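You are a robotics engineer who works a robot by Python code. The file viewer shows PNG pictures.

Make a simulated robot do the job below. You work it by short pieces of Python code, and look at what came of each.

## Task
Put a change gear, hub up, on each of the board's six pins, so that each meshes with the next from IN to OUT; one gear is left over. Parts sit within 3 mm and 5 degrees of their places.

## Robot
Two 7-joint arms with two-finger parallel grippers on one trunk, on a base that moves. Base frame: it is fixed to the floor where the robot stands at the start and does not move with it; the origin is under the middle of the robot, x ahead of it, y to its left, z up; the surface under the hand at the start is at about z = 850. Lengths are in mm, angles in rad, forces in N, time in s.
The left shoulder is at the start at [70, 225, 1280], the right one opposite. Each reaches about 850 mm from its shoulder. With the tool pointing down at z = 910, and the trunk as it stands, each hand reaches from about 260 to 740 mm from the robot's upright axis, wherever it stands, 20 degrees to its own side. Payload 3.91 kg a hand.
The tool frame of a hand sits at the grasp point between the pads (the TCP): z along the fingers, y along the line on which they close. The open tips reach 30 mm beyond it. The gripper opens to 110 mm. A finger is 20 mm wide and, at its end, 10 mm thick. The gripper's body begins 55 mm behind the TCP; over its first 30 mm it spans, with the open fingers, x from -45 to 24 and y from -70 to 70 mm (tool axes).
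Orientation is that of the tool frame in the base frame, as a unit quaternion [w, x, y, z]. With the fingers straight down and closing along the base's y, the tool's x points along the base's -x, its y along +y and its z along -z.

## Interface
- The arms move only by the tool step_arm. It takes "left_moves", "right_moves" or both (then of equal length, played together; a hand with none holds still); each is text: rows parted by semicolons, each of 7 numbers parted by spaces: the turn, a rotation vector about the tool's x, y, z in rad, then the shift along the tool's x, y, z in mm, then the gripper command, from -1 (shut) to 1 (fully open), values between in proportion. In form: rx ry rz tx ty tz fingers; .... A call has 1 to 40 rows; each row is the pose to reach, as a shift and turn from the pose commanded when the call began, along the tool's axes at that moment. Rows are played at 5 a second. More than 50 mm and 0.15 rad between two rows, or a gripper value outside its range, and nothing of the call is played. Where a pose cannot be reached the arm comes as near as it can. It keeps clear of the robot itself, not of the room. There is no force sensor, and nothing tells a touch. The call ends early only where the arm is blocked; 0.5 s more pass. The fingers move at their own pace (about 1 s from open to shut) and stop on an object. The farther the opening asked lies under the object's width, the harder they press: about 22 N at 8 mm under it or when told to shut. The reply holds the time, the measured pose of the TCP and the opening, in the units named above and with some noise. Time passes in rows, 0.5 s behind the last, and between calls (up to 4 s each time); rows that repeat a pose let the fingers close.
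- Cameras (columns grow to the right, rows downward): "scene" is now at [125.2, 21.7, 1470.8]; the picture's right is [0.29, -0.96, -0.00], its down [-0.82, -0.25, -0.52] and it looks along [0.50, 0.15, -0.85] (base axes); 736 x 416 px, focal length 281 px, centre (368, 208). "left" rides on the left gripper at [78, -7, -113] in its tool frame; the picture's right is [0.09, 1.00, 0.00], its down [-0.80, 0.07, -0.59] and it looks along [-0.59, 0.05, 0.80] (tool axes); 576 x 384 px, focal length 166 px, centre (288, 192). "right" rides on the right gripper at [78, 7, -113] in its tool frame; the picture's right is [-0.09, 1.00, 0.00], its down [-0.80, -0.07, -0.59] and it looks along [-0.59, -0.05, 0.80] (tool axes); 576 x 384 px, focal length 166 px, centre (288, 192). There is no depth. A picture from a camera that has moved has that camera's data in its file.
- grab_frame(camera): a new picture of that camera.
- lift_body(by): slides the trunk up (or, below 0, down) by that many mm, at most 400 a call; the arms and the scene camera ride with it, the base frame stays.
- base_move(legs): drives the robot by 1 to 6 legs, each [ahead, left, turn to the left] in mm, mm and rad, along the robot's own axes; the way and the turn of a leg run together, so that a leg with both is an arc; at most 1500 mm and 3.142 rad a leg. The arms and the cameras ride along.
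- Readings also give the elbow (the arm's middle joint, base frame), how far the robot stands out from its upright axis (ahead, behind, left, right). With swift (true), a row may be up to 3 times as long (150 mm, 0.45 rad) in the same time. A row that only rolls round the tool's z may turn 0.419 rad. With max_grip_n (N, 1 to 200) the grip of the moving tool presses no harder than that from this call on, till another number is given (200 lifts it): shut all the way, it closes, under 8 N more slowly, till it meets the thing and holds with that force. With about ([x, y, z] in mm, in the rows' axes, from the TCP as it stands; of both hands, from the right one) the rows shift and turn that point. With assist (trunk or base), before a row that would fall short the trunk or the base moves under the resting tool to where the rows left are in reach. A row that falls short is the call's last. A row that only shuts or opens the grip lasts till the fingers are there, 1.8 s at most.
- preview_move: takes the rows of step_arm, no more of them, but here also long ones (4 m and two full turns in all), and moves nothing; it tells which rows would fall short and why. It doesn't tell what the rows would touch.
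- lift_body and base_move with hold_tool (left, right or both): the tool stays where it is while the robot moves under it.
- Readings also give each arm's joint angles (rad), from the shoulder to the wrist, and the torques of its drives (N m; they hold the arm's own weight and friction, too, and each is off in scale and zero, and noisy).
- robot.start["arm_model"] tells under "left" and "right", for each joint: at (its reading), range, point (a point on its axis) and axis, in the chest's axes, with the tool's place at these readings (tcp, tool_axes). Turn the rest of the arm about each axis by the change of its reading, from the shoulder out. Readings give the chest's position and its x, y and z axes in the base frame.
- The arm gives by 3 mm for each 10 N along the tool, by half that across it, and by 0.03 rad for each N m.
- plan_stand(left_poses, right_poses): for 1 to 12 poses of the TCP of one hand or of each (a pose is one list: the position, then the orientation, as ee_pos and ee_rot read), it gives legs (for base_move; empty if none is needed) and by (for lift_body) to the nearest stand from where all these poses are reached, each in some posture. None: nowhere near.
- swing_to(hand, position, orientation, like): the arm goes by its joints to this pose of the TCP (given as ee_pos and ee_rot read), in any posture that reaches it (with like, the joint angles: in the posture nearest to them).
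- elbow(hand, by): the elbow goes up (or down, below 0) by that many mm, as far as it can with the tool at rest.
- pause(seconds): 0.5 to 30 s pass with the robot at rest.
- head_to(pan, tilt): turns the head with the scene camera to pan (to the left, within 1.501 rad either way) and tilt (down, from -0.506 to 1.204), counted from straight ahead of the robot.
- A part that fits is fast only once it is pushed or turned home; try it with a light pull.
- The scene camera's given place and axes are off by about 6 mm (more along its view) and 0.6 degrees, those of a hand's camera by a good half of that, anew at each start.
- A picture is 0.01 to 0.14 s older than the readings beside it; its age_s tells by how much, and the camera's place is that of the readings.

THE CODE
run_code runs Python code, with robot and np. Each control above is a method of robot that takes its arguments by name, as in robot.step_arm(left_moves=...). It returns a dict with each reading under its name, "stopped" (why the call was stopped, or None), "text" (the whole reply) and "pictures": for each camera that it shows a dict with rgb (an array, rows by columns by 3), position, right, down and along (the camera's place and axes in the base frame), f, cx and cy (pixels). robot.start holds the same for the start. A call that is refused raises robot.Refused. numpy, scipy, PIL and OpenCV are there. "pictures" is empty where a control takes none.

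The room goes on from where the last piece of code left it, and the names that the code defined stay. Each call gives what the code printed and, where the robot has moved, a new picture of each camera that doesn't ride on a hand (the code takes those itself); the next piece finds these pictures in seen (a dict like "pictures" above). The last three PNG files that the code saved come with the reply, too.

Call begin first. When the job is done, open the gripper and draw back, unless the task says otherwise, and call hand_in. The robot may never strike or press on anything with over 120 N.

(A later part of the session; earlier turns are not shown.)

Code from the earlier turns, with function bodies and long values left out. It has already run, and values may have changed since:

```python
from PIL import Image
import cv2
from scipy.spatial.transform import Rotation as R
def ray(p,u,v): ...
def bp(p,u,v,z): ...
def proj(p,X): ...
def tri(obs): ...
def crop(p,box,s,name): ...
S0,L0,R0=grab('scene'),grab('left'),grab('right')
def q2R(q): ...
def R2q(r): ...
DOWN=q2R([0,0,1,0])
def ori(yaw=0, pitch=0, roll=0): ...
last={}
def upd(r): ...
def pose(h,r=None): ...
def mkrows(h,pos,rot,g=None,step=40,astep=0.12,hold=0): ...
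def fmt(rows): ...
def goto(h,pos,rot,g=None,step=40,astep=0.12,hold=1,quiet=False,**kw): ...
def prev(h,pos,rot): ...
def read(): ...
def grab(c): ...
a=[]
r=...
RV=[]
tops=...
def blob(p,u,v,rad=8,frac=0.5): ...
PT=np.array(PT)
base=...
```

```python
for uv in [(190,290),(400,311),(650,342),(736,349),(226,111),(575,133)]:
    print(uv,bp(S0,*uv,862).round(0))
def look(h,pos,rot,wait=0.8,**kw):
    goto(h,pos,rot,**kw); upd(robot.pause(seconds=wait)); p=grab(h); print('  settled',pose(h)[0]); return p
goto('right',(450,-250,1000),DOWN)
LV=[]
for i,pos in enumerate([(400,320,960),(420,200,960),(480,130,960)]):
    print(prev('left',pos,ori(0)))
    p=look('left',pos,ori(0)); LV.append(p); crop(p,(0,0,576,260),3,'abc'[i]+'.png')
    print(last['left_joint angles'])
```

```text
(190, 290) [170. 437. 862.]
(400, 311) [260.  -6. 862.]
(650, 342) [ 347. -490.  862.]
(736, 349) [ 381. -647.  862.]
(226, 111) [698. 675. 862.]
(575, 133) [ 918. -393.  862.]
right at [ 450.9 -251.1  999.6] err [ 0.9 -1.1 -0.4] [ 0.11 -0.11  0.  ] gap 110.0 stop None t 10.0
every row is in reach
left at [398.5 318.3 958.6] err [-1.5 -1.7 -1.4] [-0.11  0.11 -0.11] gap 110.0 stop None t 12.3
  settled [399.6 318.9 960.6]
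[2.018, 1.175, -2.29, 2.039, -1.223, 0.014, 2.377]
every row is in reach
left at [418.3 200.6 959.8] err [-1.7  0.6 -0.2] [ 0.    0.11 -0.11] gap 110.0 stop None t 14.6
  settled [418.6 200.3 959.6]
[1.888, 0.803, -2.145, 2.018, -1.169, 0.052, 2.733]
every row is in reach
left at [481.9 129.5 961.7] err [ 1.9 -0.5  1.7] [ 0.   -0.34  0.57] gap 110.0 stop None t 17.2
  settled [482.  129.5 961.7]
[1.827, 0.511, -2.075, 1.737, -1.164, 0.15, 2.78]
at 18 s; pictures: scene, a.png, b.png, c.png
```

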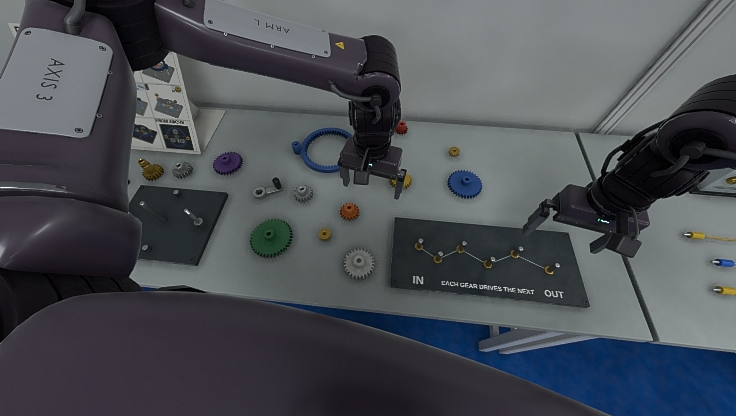

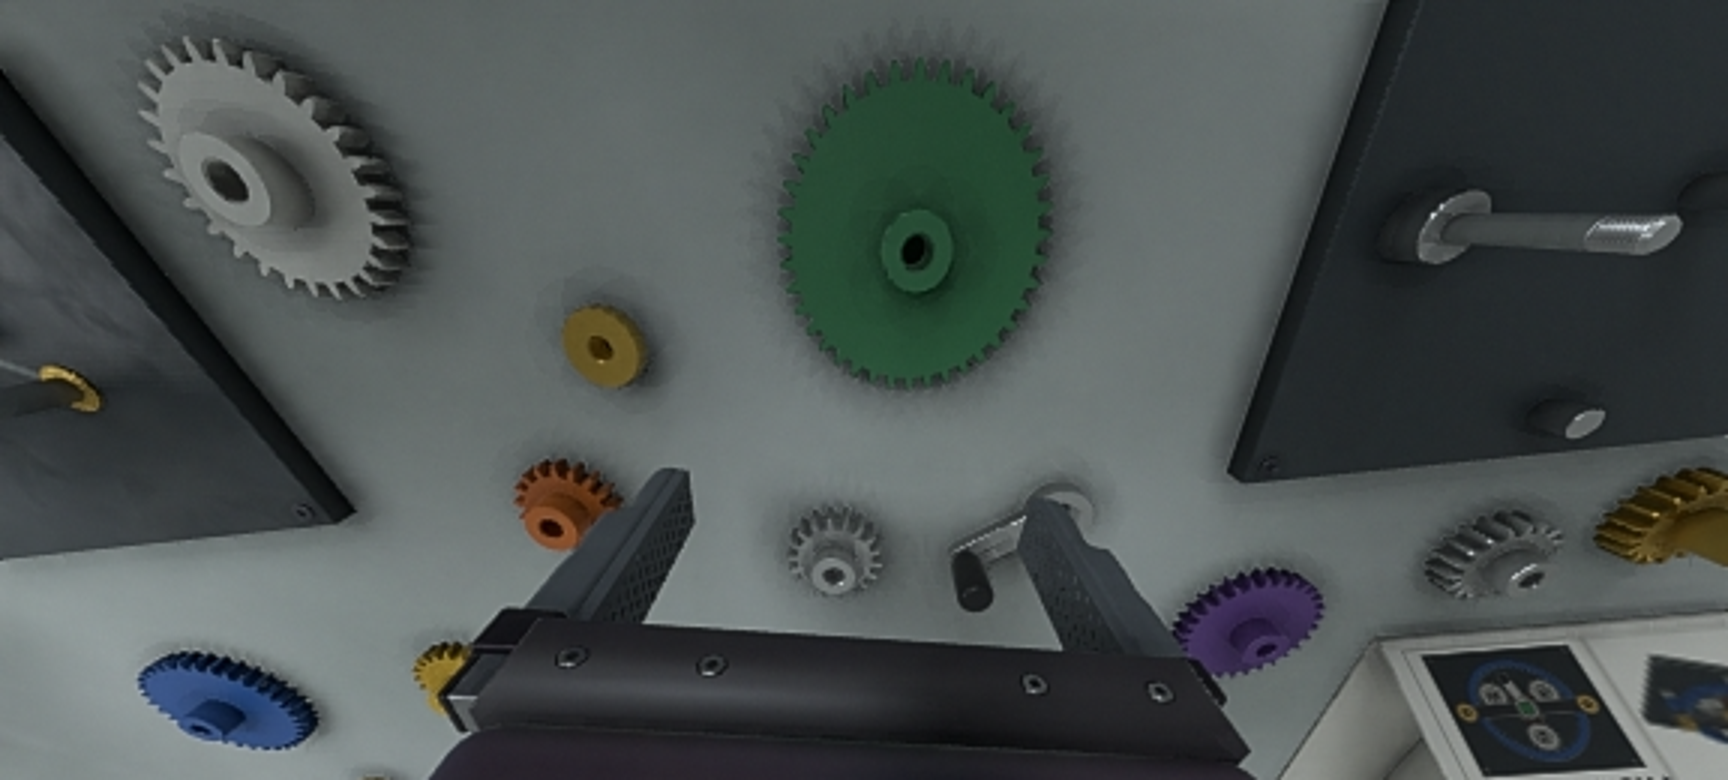

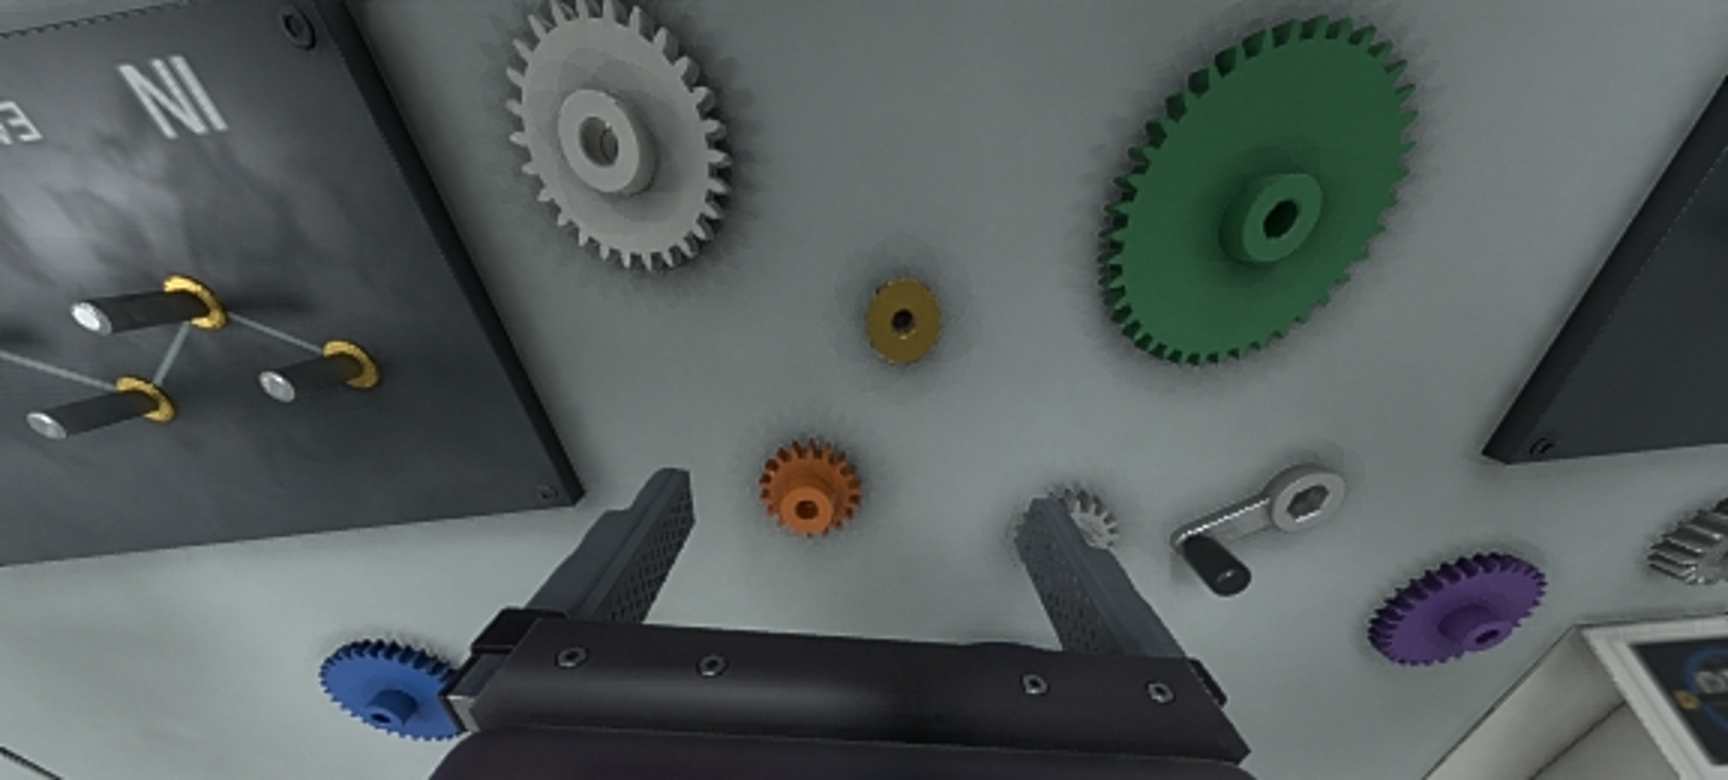

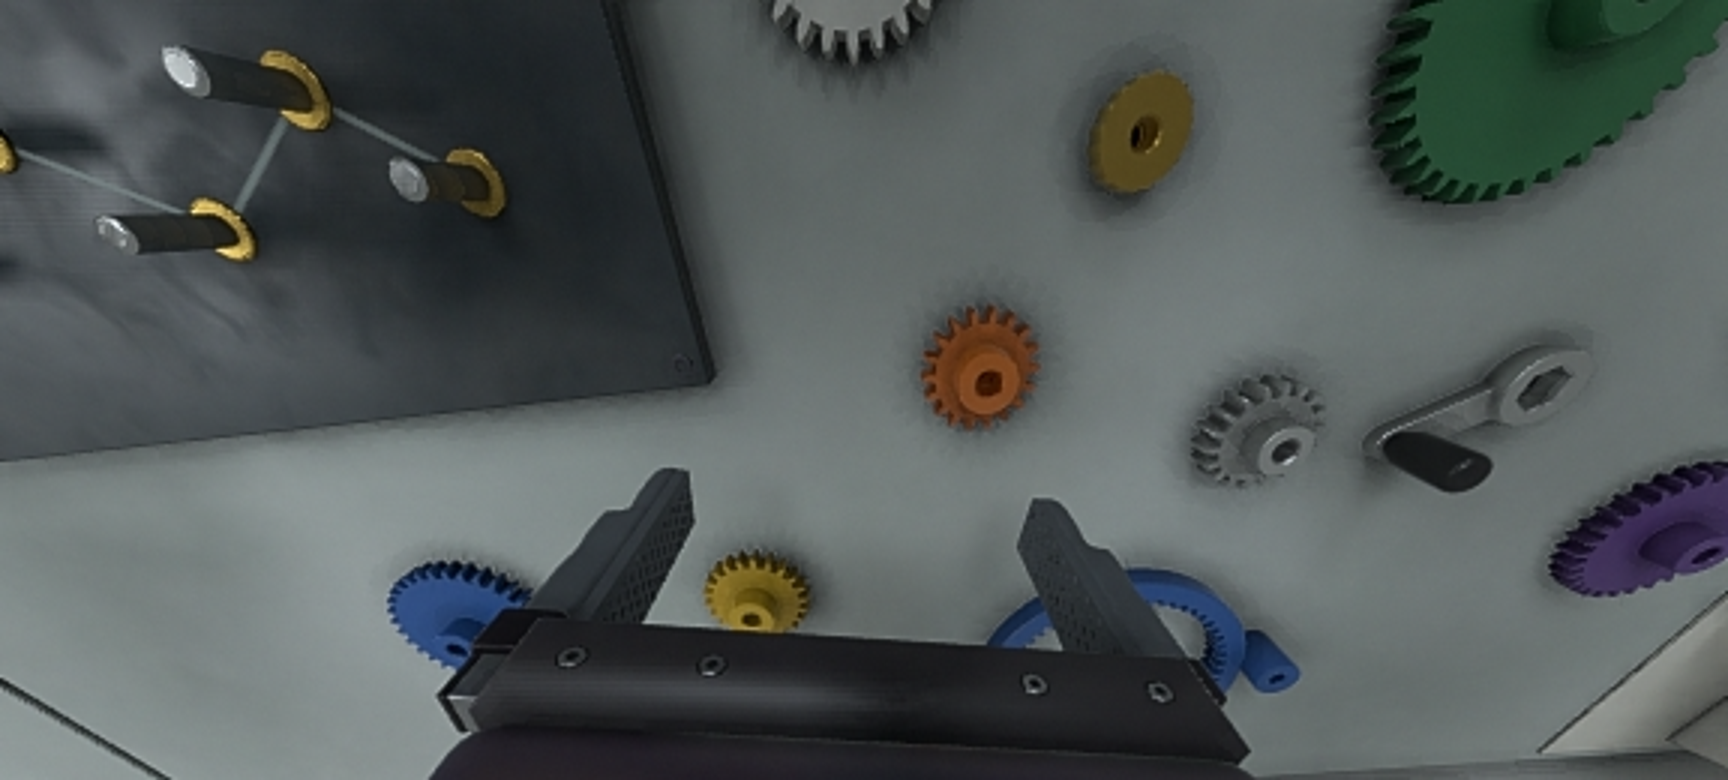

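```python
def T(obs): 
    X,res=tri([(LV[i],u/3,v/3) for i,u,v in obs]); print(X.round(1),res); return X
T([(0,916,250),(1,1281,218)])
T([(0,226,181),(1,599,140)])
T([(0,549,526),(1,806,510),(2,988,381)])
T([(0,600,348),(1,903,321),(2,1144,134)])
T([(1,276,385),(2,408,179)]);T([(1,91,317),(2,185,71)]);T([(1,47,423),(2,117,233)])
T([(0,200,728),(1,381,716),(2,456,648)])
T([(0,1266,650),(1,1487,635),(2,1705,555)])
def rect(p,c,z,half=60,s=5):
    n=int(2*half*s)
    a=(np.arange(n)+.5)/s-half
    # picture: up = +x, left=+y
    X=np.zeros((n,n,3));X[...,0]=c[0]-a[:,None];X[...,1]=c[1]-a[None,:];X[...,2]=z
    uv=proj(p,X)-0.5
    return cv2.remap(p['rgb'],uv[...,0].astype(np.float32),uv[...,1].astype(np.float32),cv2.INTER_CUBIC)
```

```text
[331.1 329.4 871.6] [array([-0., -1.]), array([-0.3,  1. ])]
[331.7 109.5 872.6] [array([-1.4, -1.9]), array([0.7, 2. ])]
[453.4 175.5 872.7] [array([-0.2, -0.1]), array([0.4, 0.2]), array([-0.4, -0.1])]
[375.3 210.3 859.3] [array([-0.1, -0.7]), array([0.3, 1.5]), array([-0.2, -1.1])]
[408.8  -8.1 893.7] [array([2.1, 1. ]), array([-2.3, -1.8])]
[391.7 -57.  892.1] [array([2.6, 1. ]), array([-3., -2.])]
[ 431.  -102.3  892. ] [array([2.5, 0.7]), array([-2.8, -1.3])]
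[623.5 -86.5 874.7] [array([-0.3, -0.7]), array([0.9, 0.6]), array([-0.7,  0. ])]
[502.  555.8 869.7] [array([ 0.2, -0.5]), array([-0.7,  0.5]), array([ 0.7, -0.1])]
at 18 s; pictures: none, as the robot has not moved
```

```python
from scipy.ndimage import map_coordinates
def edgeline(p,a,b,n=25,w=4):
    g=p['rgb'].astype(float).mean(2)
    a=np.array(a,float);b=np.array(b,float);d=(b-a)/np.linalg.norm(b-a);nr=np.array([-d[1],d[0]])
    ts=np.arange(-w,w+.01,.1);out=[]
    for t in np.linspace(0,1,n):
        c=a+t*(b-a);prof=0
        for k in np.arange(-3,3.1,1):
            q=c+k*d+ts[:,None]*nr-0.5
            prof=prof+map_coordinates(g,[q[:,1],q[:,0]],order=1)
        gr=np.abs(np.gradient(prof))**3
        out.append((ts*gr).sum()/gr.sum())
    out=np.array(out);t=np.linspace(0,1,n)
    return (out-np.polyval(np.polyfit(t,out,1),t)).round(2)
print(edgeline(RV[0],(280/3,202/3),(690/3,8/3)))
print(edgeline(RV[1],(30/3,230/3),(450/3,8/3)))
print(edgeline(LV[2],(15/3,460/3),(690/3,385/3)))
print(edgeline(LV[0],(1385/3,10/3),(1232/3,460/3)))
print(edgeline(S0,(215,294),(640,341)))
AM=robot.start['arm_model']
def fk(h,q,full=False):
    m=AM[h];Rr=np.eye(3);t=np.zeros(3);pts=[];axs=[]
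    for i in range(7):
        ax=np.array(m['axis'][i]);pt=np.array(m['point'][i]);ax=ax/np.linalg.norm(ax)
        pts.append(Rr@pt+t);axs.append(Rr@ax)
        Ri=R.from_rotvec(ax*(q[i]-m['at'][i])).as_matrix()
        t=Rr@(pt-Ri@pt)+t;Rr=Rr@Ri
    p=Rr@np.array(m['tcp'])+t;Rt=Rr@np.array(m['tool_axes']).T
    return (p,Rt,np.array(pts),np.array(axs)) if full else (p,Rt)
def fkw(h,r):
    p,Rt=fk(h,r[h+'_joint angles']);C=np.array(r['chest axes']).T
    return C@p+r['chest position'],R.from_matrix(C@Rt)
for h,V in(('left',LV),('right',RV)):
    for p in V:
        r=p['r'];a,b=fkw(h,r);c,d=pose(h,r)
        print(h,(a-c).round(1),np.degrees((b*d.inv()).as_rotvec()).round(2),r['chest position'],r['chest axes'],r['robot x, y, heading'])
        Rc=np.array([p['right'],p['down'],p['along']]).T
        print('    cam in tool',d.inv().apply(p['position']-c).round(2),(d.inv().as_matrix()@Rc).T.round(4).tolist())
```

```text
[-0.06 -0.06 -0.03 -0.01 -0.07 -0.01 -0.01 -0.03 -0.   -0.01  0.04  0.06  0.01  0.08  0.07  0.03  0.06  0.09  0.11  0.12  0.11  0.15  0.12 -0.42 -0.34]
[-0.03 -0.07 -0.06 -0.03 -0.02 -0.02 -0.03 -0.02  0.03  0.05  0.03  0.02  0.05  0.02  0.08  0.01  0.01  0.04  0.08  0.1   0.05  0.1   0.1   0.15 -0.64]
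[ 0.03  0.1   0.03 -0.11  0.   -0.03 -0.08 -0.01 -0.03  0.11  0.17 -0.05 -0.05  0.09 -0.07 -0.11 -0.08  0.07 -0.02 -0.09 -0.03 -0.02  0.07  0.03  0.08]
[ 0.91 -0.18 -0.15 -0.11 -0.09 -0.09 -0.11 -0.12 -0.1  -0.05 -0.05 -0.04 -0.03 -0.05 -0.02 -0.05 -0.03  0.04  0.04  0.04  0.02  0.    0.04  0.07  0.13]
[-1.61 -0.85 -0.47  0.2   0.94  0.42  0.45  0.35  0.41  0.16  0.38  0.48  0.6   0.71  0.57  0.7  -0.19 -0.46 -1.32 -0.59 -1.65 -1.12  0.55  0.73  0.63]
left [-4.1 -1.2  1.6] [-0.05 -0.41  0.14] [5.4, 0.5, 1278.2] [[1.0, 0.0, -0.0037], [0.0, 1.0, -0.0003], [0.0037, 0.0003, 1.0]] [-1.4, 0.5, 0.0]
    cam in tool [  77.71   -7.76 -112.24] [[0.0905, 0.9959, 0.0016], [-0.8004, 0.0736, -0.5951], [-0.5927, 0.0526, 0.8037]]
left [-4.4 -1.1  3. ] [-0.   -0.28  0.09] [4.9, -0.2, 1278.3] [[1.0, 0.0, -0.004], [0.0, 1.0, 0.0002], [0.004, -0.0002, 1.0]] [-1.4, 0.5, 0.0]
    cam in tool [  78.91   -9.16 -115.04] [[0.0903, 0.9959, -0.0009], [-0.8006, 0.072, -0.5949], [-0.5924, 0.0543, 0.8038]]
left [-6.3 -1.1  1.9] [ 0.13 -0.18 -0.16] [5.4, -1.9, 1276.1] [[1.0, 0.0, -0.0043], [0.0, 1.0, 0.0006], [0.0043, -0.0006, 1.0]] [-1.4, 0.5, 0.0]
    cam in tool [  79.     -6.88 -113.29] [[0.0875, 0.9961, -0.0016], [-0.8005, 0.0694, -0.5953], [-0.5929, 0.0533, 0.8035]]
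right [-3.7 -0.1  2. ] [ 0.01 -0.34  0.02] [5.4, 0.0, 1276.9] [[1.0, 0.0, -0.0042], [0.0, 1.0, 0.0002], [0.0042, -0.0002, 1.0]] [-1.4, 0.5, 0.0]
    cam in tool [  78.82    7.8  -111.74] [[-0.087, 0.9962, 0.0011], [-0.801, -0.0692, -0.5946], [-0.5923, -0.0527, 0.8041]]
right [-4.1 -1.5  2.1] [ 0.   -0.3  -0.02] [6.4, 0.4, 1278.8] [[1.0, -0.0001, -0.0042], [0.0001, 1.0, 0.0], [0.0042, 0.0, 1.0]] [-1.4, 0.5, 0.0]
    cam in tool [  78.15    6.2  -112.01] [[-0.0864, 0.9962, 0.0004], [-0.8, -0.0691, -0.596], [-0.5937, -0.0519, 0.8029]]
right [-4.2 -0.8  1.8] [ 0.05 -0.16 -0.02] [5.6, 0.4, 1279.3] [[1.0, -0.0001, -0.0044], [0.0001, 1.0, -0.0004], [0.0044, 0.0004, 1.0]] [-1.4, 0.5, 0.0]
    cam in tool [  78.17    6.25 -113.43] [[-0.0874, 0.9962, 0.0015], [-0.8026, -0.0696, -0.5925], [-0.5902, -0.0529, 0.8056]]
at 18 s; pictures: none, as the robot has not moved
```

```python
goto('left',(480,250,1100),ori(0))
print(prev('left',(430,330,1220),ori(0)))
goto('left',(430,330,1220),ori(0))
print(last['left_joint angles'],last['left_elbow'],last['stands out'])
ims=[]
for pan,tilt in[(1.3,0.8),(-1.2,0.9),(-0.5,1.2)]:
    upd(robot.head_to(pan=pan,tilt=tilt)); p=grab('scene'); ims.append(p)
for i,p in enumerate(ims): crop(p,(0,0,736,416),2,'abc'[i]+'.png')
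HV=ims
upd(robot.head_to(pan=0.1,tilt=1.0));
```

```text
left at [ 478.7  251.6 1099.1] err [-1.3  1.6 -0.9] [-0.11  0.   -0.34] gap 110.0 stop None t 20.3
left hand would fall short: row 4 (row 4: joint 3, 5 at its end (1 is at the shoulder); short by 5.0 mm and 0.0 rad; another posture of the arm reaches the last pose; with assist the robot looks for a place from which the rows are in reach)
left at [ 432.5  327.7 1215. ] err [ 2.5 -2.3 -5. ] [ 0.   -0.11  0.  ] gap 110.0 stop None t 21.6
[2.805, 0.838, -2.552, 1.862, -1.473, 0.689, 2.243] [154.2, 440.7, 1469.4] [502.0, 265.0, 522.0, 527.0]
at 29 s; pictures: scene, a.png, b.png, c.png
```

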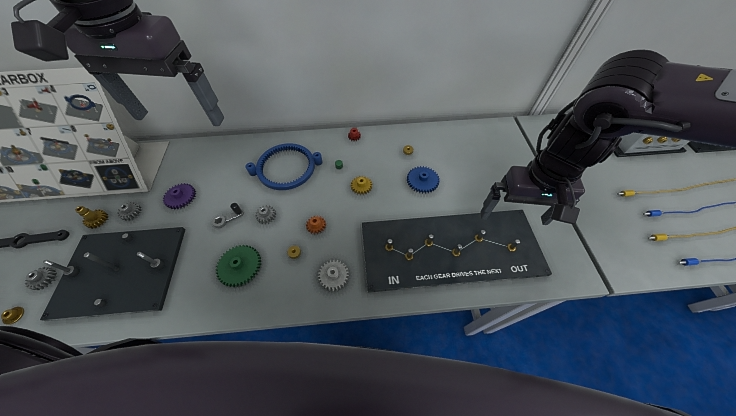

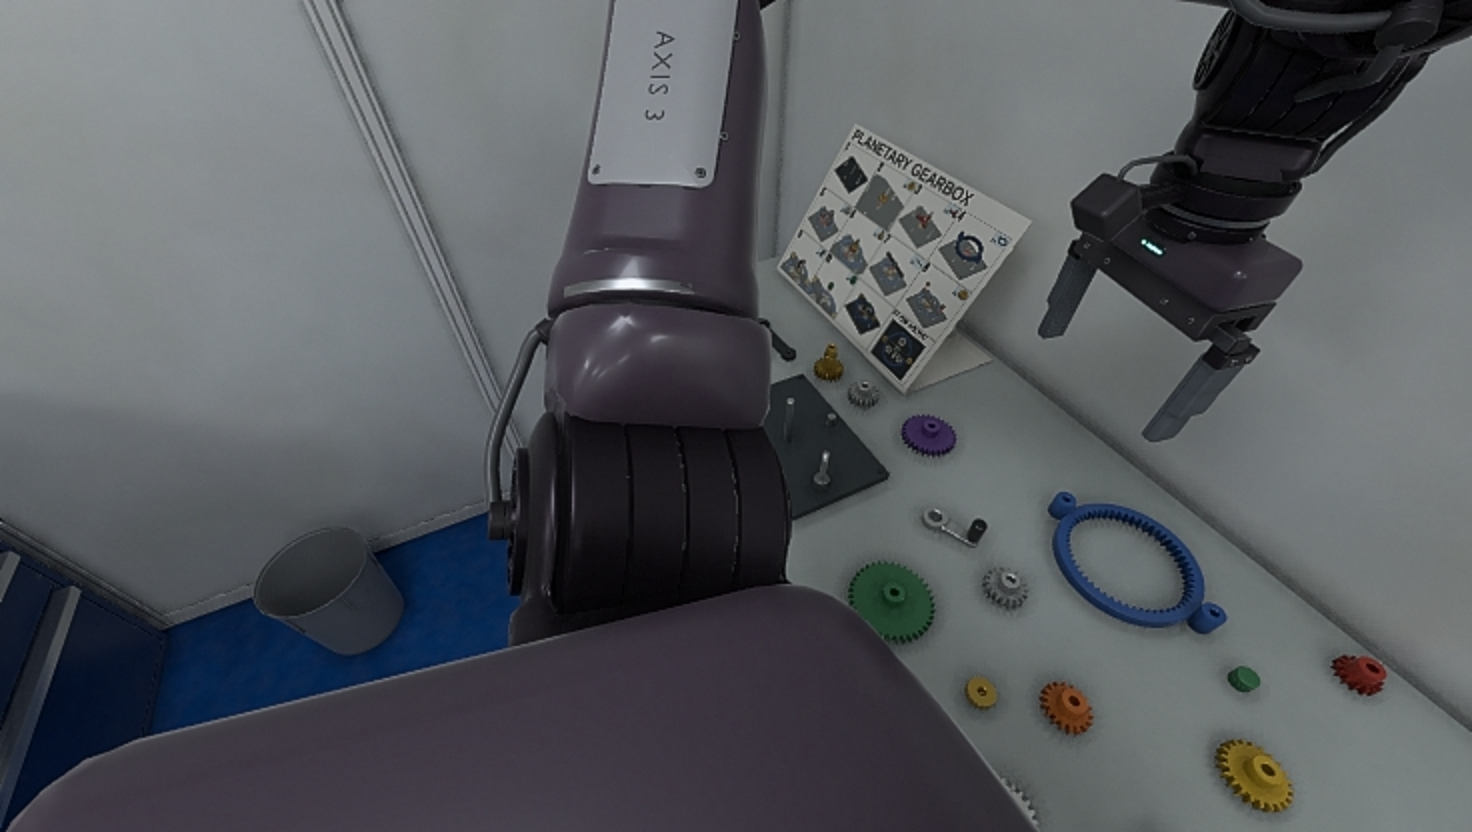

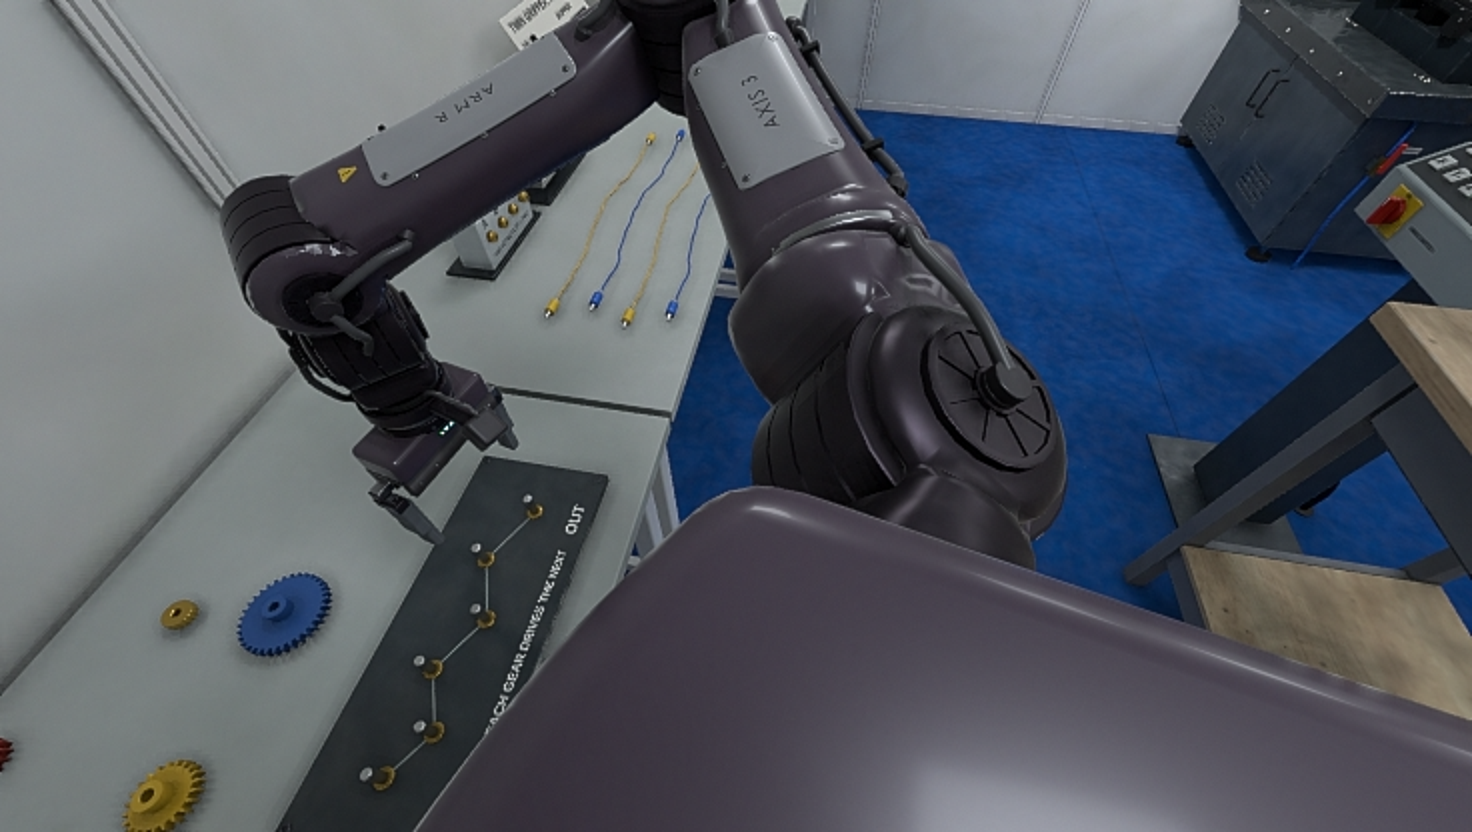

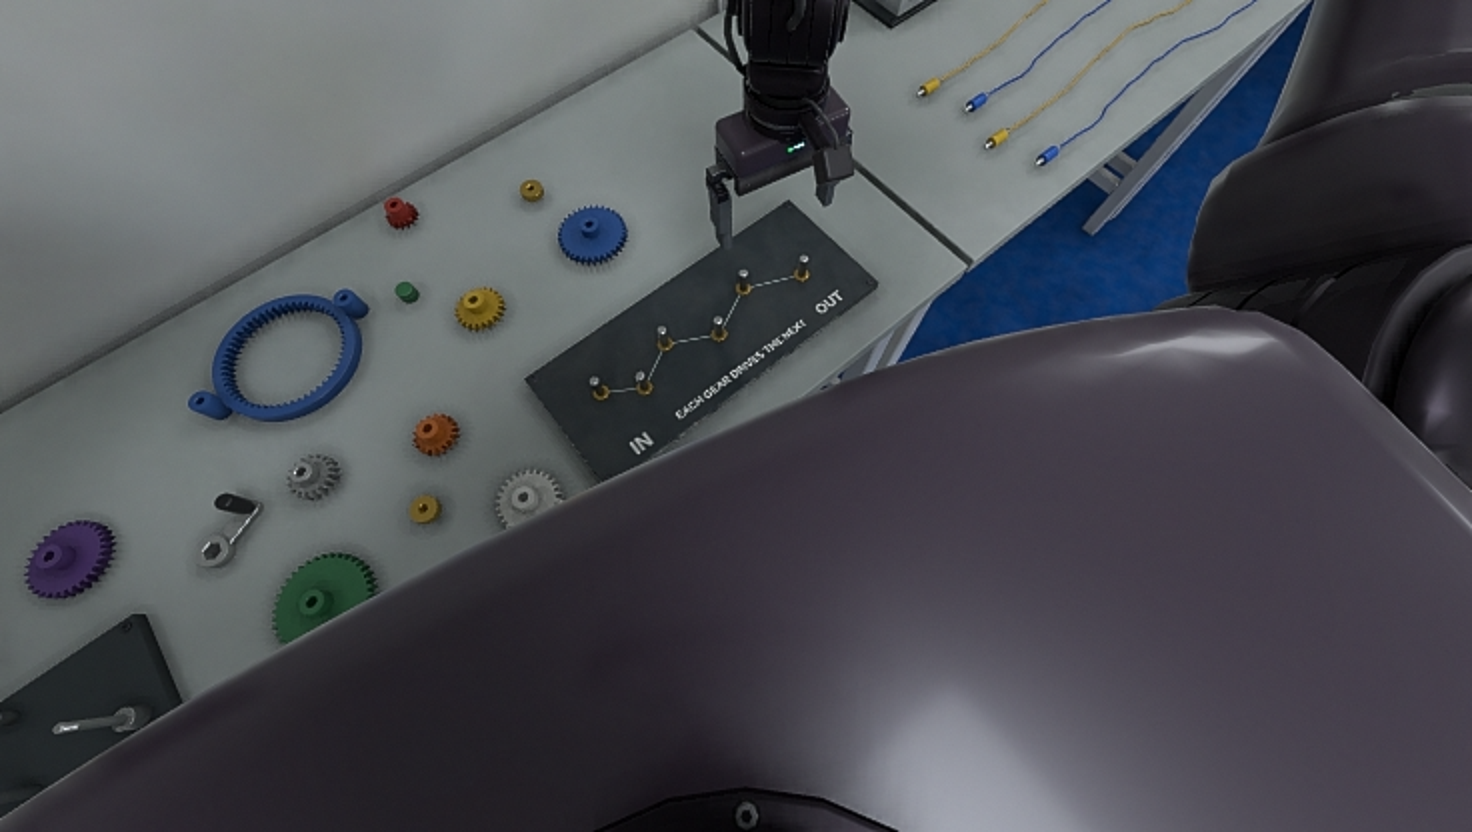

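```python
print([ (n,bp(HV[k],u/2,v/2,z).round(0)) for n,k,u,v,z in [('leftwall',0,400,535,0),('leftwall',0,170,628,0),('bin',0,350,650,0),('cab',0,150,730,0),('benchleg',1,1130,578,0),('benchtop',1,1375,318,900),('plate',1,1148,435,0),('tleg',2,1090,232,0)]])
CV=[]
views=[((450,-250,1000),(0,0,0)),((470,-200,1050),(0,0,0)),((470,-160,970),(-25,0,0)),((440,-110,975),(25,0,0)),((450,-160,980),(50,0,0)),((470,-160,990),(20,15,0)),((440,-160,990),(20,-15,0)),((440,-200,990),(15,0,15)),((450,-120,990),(15,0,-15)),((440,-70,970),(15,0,0)),((460,-280,970),(15,0,0))]
for pos,a in views:
    t=prev('right',pos,ori(*a))
    if 'every row' not in t: print('skip',pos,a,t); continue
    p=look('right',pos,ori(*a)); CV.append(p); print('   ',a,last['right_joint angles'])
def sheet(ps,name,box=(0,0,576,240),cols=3,s=1):
    w,h=(box[2]-box[0])*s,(box[3]-box[1])*s
    rows=(len(ps)+cols-1)//cols
    S=Image.new('RGB',(w*cols,h*rows))
    for i,p in enumerate(ps): S.paste(Image.fromarray(p['rgb'] if isinstance(p,dict) else p).crop(box).resize((w,h),Image.BICUBIC),((i%cols)*w,(i//cols)*h))
    S.save(name)
sheet(CV,'a.png')
```

```text
[('leftwall', array([-670., 1263.,    0.])), ('leftwall', array([-1233.,  1118.,     0.])), ('bin', array([-750.,  922.,    0.])), ('cab', array([-1177.,   843.,     0.])), ('benchleg', array([ -709., -1031.,     0.])), ('benchtop', array([ -597., -1038.,   900.])), ('plate', array([ -786., -1584.,     0.])), ('tleg', array([  613., -1597.,     0.]))]
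right at [ 450.2 -249.5 1001.3] err [0.2 0.5 1.3] [ 0.   -0.11  0.  ] gap 110.0 stop None t 29.2
  settled [ 449.9 -249.8 1000.6]
    (0, 0, 0) [2.011, 0.89, -2.18, 1.93, -1.232, 0.162, 2.555]
right at [ 471.5 -198.5 1049.8] err [ 1.5  1.5 -0.2] [-0.11  0.57  0.  ] gap 110.0 stop None t 31.1
  settled [ 470.9 -198.3 1051.9]
    (0, 0, 0) [2.042, 0.731, -2.065, 1.857, -1.316, 0.29, 2.646]
skip (470, -160, 970) (-25, 0, 0) right hand would fall short: row 4 (row 4: joint 5, 7 at its end (1 is at the shoulder); short by 8.0 mm and 0.052 rad; another posture of the arm reaches the last pose; with assist the robot looks for a place from which the rows are in reach)
right at [ 438.8 -111.4  972.1] err [-1.2 -1.4 -2.9] [-0.06 -0.25 -0.04] gap 110.0 stop None t 34.0
  settled [ 439.8 -110.2  970.5]
    (25, 0, 0) [1.89, 0.494, -2.105, 1.894, -1.127, 0.143, 2.491]
right at [ 448.7 -159.8  981.9] err [-1.3  0.2  1.9] [ 0.26  0.25 -0.1 ] gap 110.0 stop None t 36.6
  settled [ 448.8 -159.7  981.9]
    (50, 0, 0) [1.988, 0.607, -2.21, 1.916, -1.087, 0.192, 1.946]
right at [ 470.7 -160.2  991.8] err [ 0.7 -0.2  1.8] [-0.3  -0.34  0.27] gap 110.0 stop None t 39.1
  settled [ 471.  -160.1  991.6]
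    (20, 15, 0) [1.895, 0.415, -2.152, 1.573, -1.328, 0.463, 2.283]
right at [ 439.7 -159.9  989.4] err [-0.3  0.1 -0.6] [0.05 0.41 0.24] gap 110.0 stop None t 41.6
  settled [ 439.6 -160.1  989.5]
    (20, -15, 0) [1.941, 0.815, -2.135, 2.136, -1.037, -0.143, 2.475]
right at [ 439.7 -200.1  990.6] err [-0.3 -0.1  0.6] [ 0.34 -0.35 -0.35] gap 110.0 stop None t 43.9
  settled [ 439.9 -199.8  990.4]
    (15, 0, 15) [1.967, 0.569, -2.168, 1.97, -1.326, 0.03, 2.637]
right at [ 448.6 -119.9  988.2] err [-1.4  0.1 -1.8] [-0.04 -0.02  0.07] gap 110.0 stop None t 46.2
  settled [ 448.6 -120.   988. ]
    (15, 0, -15) [1.854, 0.714, -2.049, 1.874, -1.026, 0.279, 2.477]
right at [441.3 -70.9 971.8] err [ 1.3 -0.9  1.8] [ 0.16 -0.33  0.06] gap 110.0 stop None t 48.2
  settled [441.7 -69.5 971.3]
    (15, 0, 0) [1.829, 0.391, -2.03, 1.82, -1.162, 0.138, 2.714]
right at [ 458.1 -280.3  969.6] err [-1.9 -0.3 -0.4] [-0.27  0.31  0.17] gap 110.0 stop None t 50.8
  settled [ 457.7 -280.5  969.4]
    (15, 0, 0) [1.946, 0.93, -2.211, 1.854, -1.194, 0.119, 2.182]
at 52 s; pictures: scene, a.png
```

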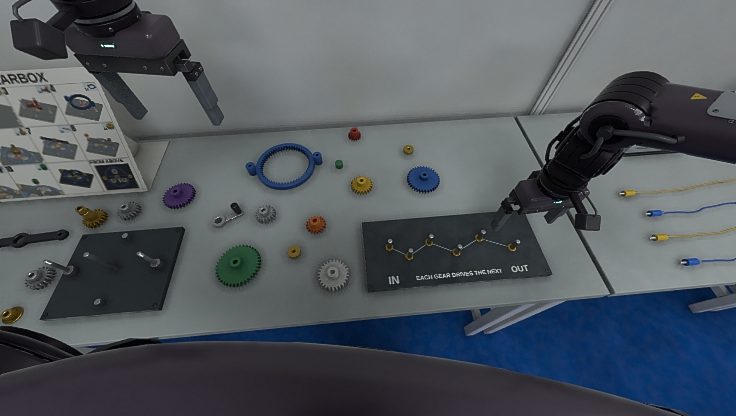

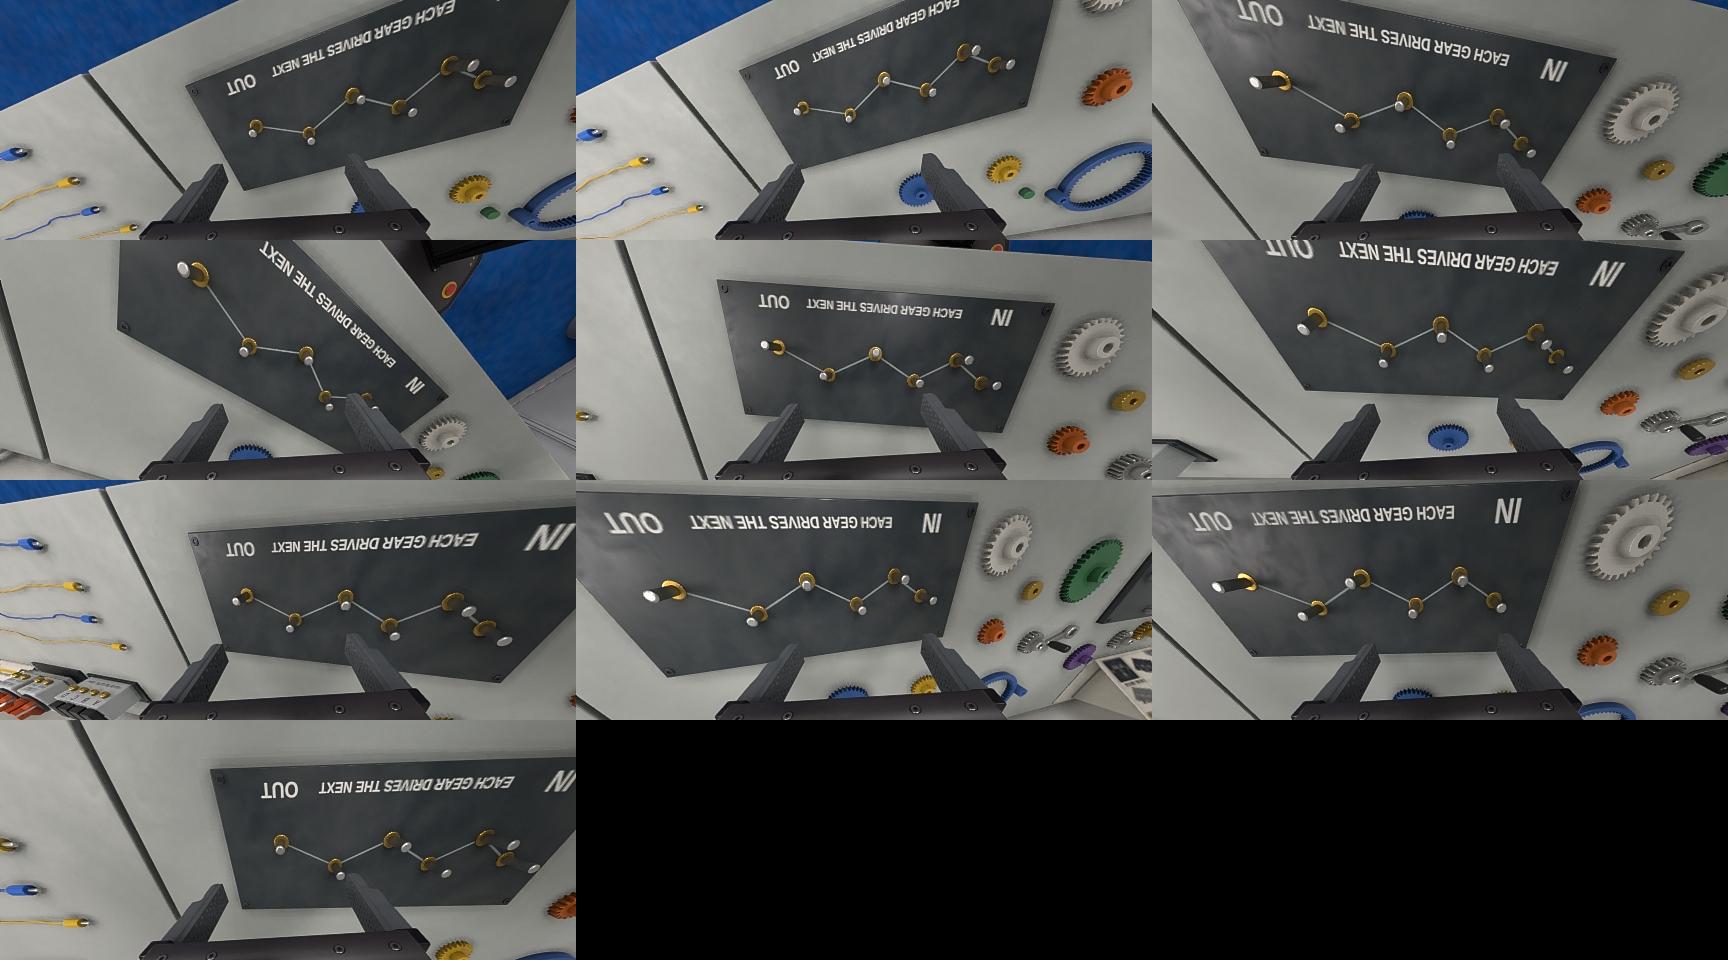

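```python
from scipy.optimize import least_squares
def camR(p): 
    M=np.array([p['right'],p['down'],p['along']]).T
    return R.from_matrix(M)
def withpose(p,pos,Rc):
    q=dict(p);M=Rc.as_matrix();q['position']=np.array(pos);q['right'],q['down'],q['along']=M[:,0],M[:,1],M[:,2];return q
def rectxy(p,x0,x1,y0,y1,z,s=3,img=None):
    xs=x1-(np.arange(int(round((x1-x0)*s)))+.5)/s; ys=y1-(np.arange(int(round((y1-y0)*s)))+.5)/s
    X=np.zeros((len(xs),len(ys),3));X[...,0]=xs[:,None];X[...,1]=ys[None,:];X[...,2]=z
    uv=proj(p,X)-0.5
    return cv2.remap(p['rgb'] if img is None else img,uv[...,0].astype(np.float32),uv[...,1].astype(np.float32),cv2.INTER_CUBIC)
ALLV=CV+RV
for p in ALLV:
    uv=proj(p,PT); o=[]
    for u,v in uv:
        try: b=blob(p,u,v,rad=10)
        except Exception as e: b=None
        o.append(None if b is None else (round(b[0]-u,1),round(b[1]-v,1),int(b[2])))
    print(o)
Image.fromarray(rectxy(CV[4],280,560,-400,80,871)).save('a.png')
Image.fromarray(rectxy(CV[8],280,560,-400,80,871)).save('b.png')
```

```text
[(np.float64(-1.5), np.float64(0.9), 91), (np.float64(-1.2), np.float64(0.7), 103), (np.float64(-1.4), np.float64(0.7), 61), (np.float64(-1.2), np.float64(0.3), 64), (np.float64(-1.3), np.float64(0.3), 44), (np.float64(-1.4), np.float64(0.2), 46)]
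[(np.float64(0.5), np.float64(0.2), 67), (np.float64(0.7), np.float64(-0.0), 73), (np.float64(0.4), np.float64(0.3), 49), (np.float64(0.4), np.float64(0.2), 49), (np.float64(0.1), np.float64(0.3), 34), (np.float64(-0.0), np.float64(0.2), 36)]
[(np.float64(-2.4), np.float64(1.1), 56), (np.float64(-2.3), np.float64(1.4), 76), (np.float64(-2.0), np.float64(1.2), 53), None, (np.float64(-1.5), np.float64(1.3), 54), (np.float64(-1.3), np.float64(1.6), 69)]
[(np.float64(5.1), np.float64(-2.3), 304), None, None, (np.float64(6.3), np.float64(-0.5), 260), None, None]
[(np.float64(-1.1), np.float64(2.4), 51), (np.float64(-1.0), np.float64(2.4), 61), None, (np.float64(-1.3), np.float64(1.8), 37), None, (np.float64(-2.1), np.float64(1.8), 40)]
[(np.float64(-0.9), np.float64(-1.3), 51), (np.float64(-1.1), np.float64(-1.4), 76), (np.float64(-1.0), np.float64(-1.5), 52), (np.float64(-1.5), np.float64(-1.6), 83), (np.float64(-1.6), np.float64(-1.4), 57), (np.float64(-1.7), np.float64(-1.6), 89)]
[(np.float64(0.6), np.float64(2.0), 83), (np.float64(0.1), np.float64(2.8), 68), (np.float64(1.2), np.float64(1.2), 59), (np.float64(1.4), np.float64(1.4), 66), None, (np.float64(1.2), np.float64(0.8), 34)]
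[(np.float64(-2.5), np.float64(1.6), 44), (np.float64(-2.5), np.float64(2.3), 63), (np.float64(-2.0), np.float64(1.4), 52), (np.float64(-2.1), np.float64(1.8), 61), (np.float64(-1.3), np.float64(1.6), 65), (np.float64(-1.2), np.float64(2.0), 89)]
[(np.float64(-0.4), np.float64(-0.0), 72), (np.float64(0.1), np.float64(-0.3), 90), (np.float64(0.0), np.float64(-0.0), 65), (np.float64(0.2), np.float64(-0.3), 74), (np.float64(-0.2), np.float64(-0.5), 52), (np.float64(-0.2), np.float64(-0.7), 52)]
[(np.float64(-4.5), np.float64(-0.0), 69), (np.float64(-4.5), np.float64(0.0), 85), (np.float64(-4.2), np.float64(-0.1), 59), (np.float64(-4.3), np.float64(-0.1), 79), (np.float64(-3.7), np.float64(-0.3), 56), (np.float64(-4.1), np.float64(-0.5), 65)]
[(np.float64(0.3), np.float64(-1.0), 118), (np.float64(0.3), np.float64(-1.1), 134), (np.float64(-0.0), np.float64(-0.9), 78), (np.float64(-0.1), np.float64(-0.8), 86), (np.float64(-0.2), np.float64(-0.8), 50), (np.float64(-0.1), np.float64(-0.7), 56)]
[(np.float64(0.0), np.float64(1.1), 99), (np.float64(0.1), np.float64(1.2), 107), (np.float64(0.3), np.float64(1.2), 67), (np.float64(0.5), np.float64(1.3), 78), (np.float64(0.6), np.float64(1.0), 47), (np.float64(0.5), np.float64(0.9), 34)]
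[(np.float64(-0.1), np.float64(-0.2), 85), (np.float64(-0.2), np.float64(-0.2), 92), (np.float64(-0.3), np.float64(-0.4), 58), (np.float64(-0.4), np.float64(-0.6), 48), (np.float64(-0.4), np.float64(-0.3), 31), (np.float64(-0.3), np.float64(-0.3), 32)]
at 52 s; pictures: a.png, b.png
```

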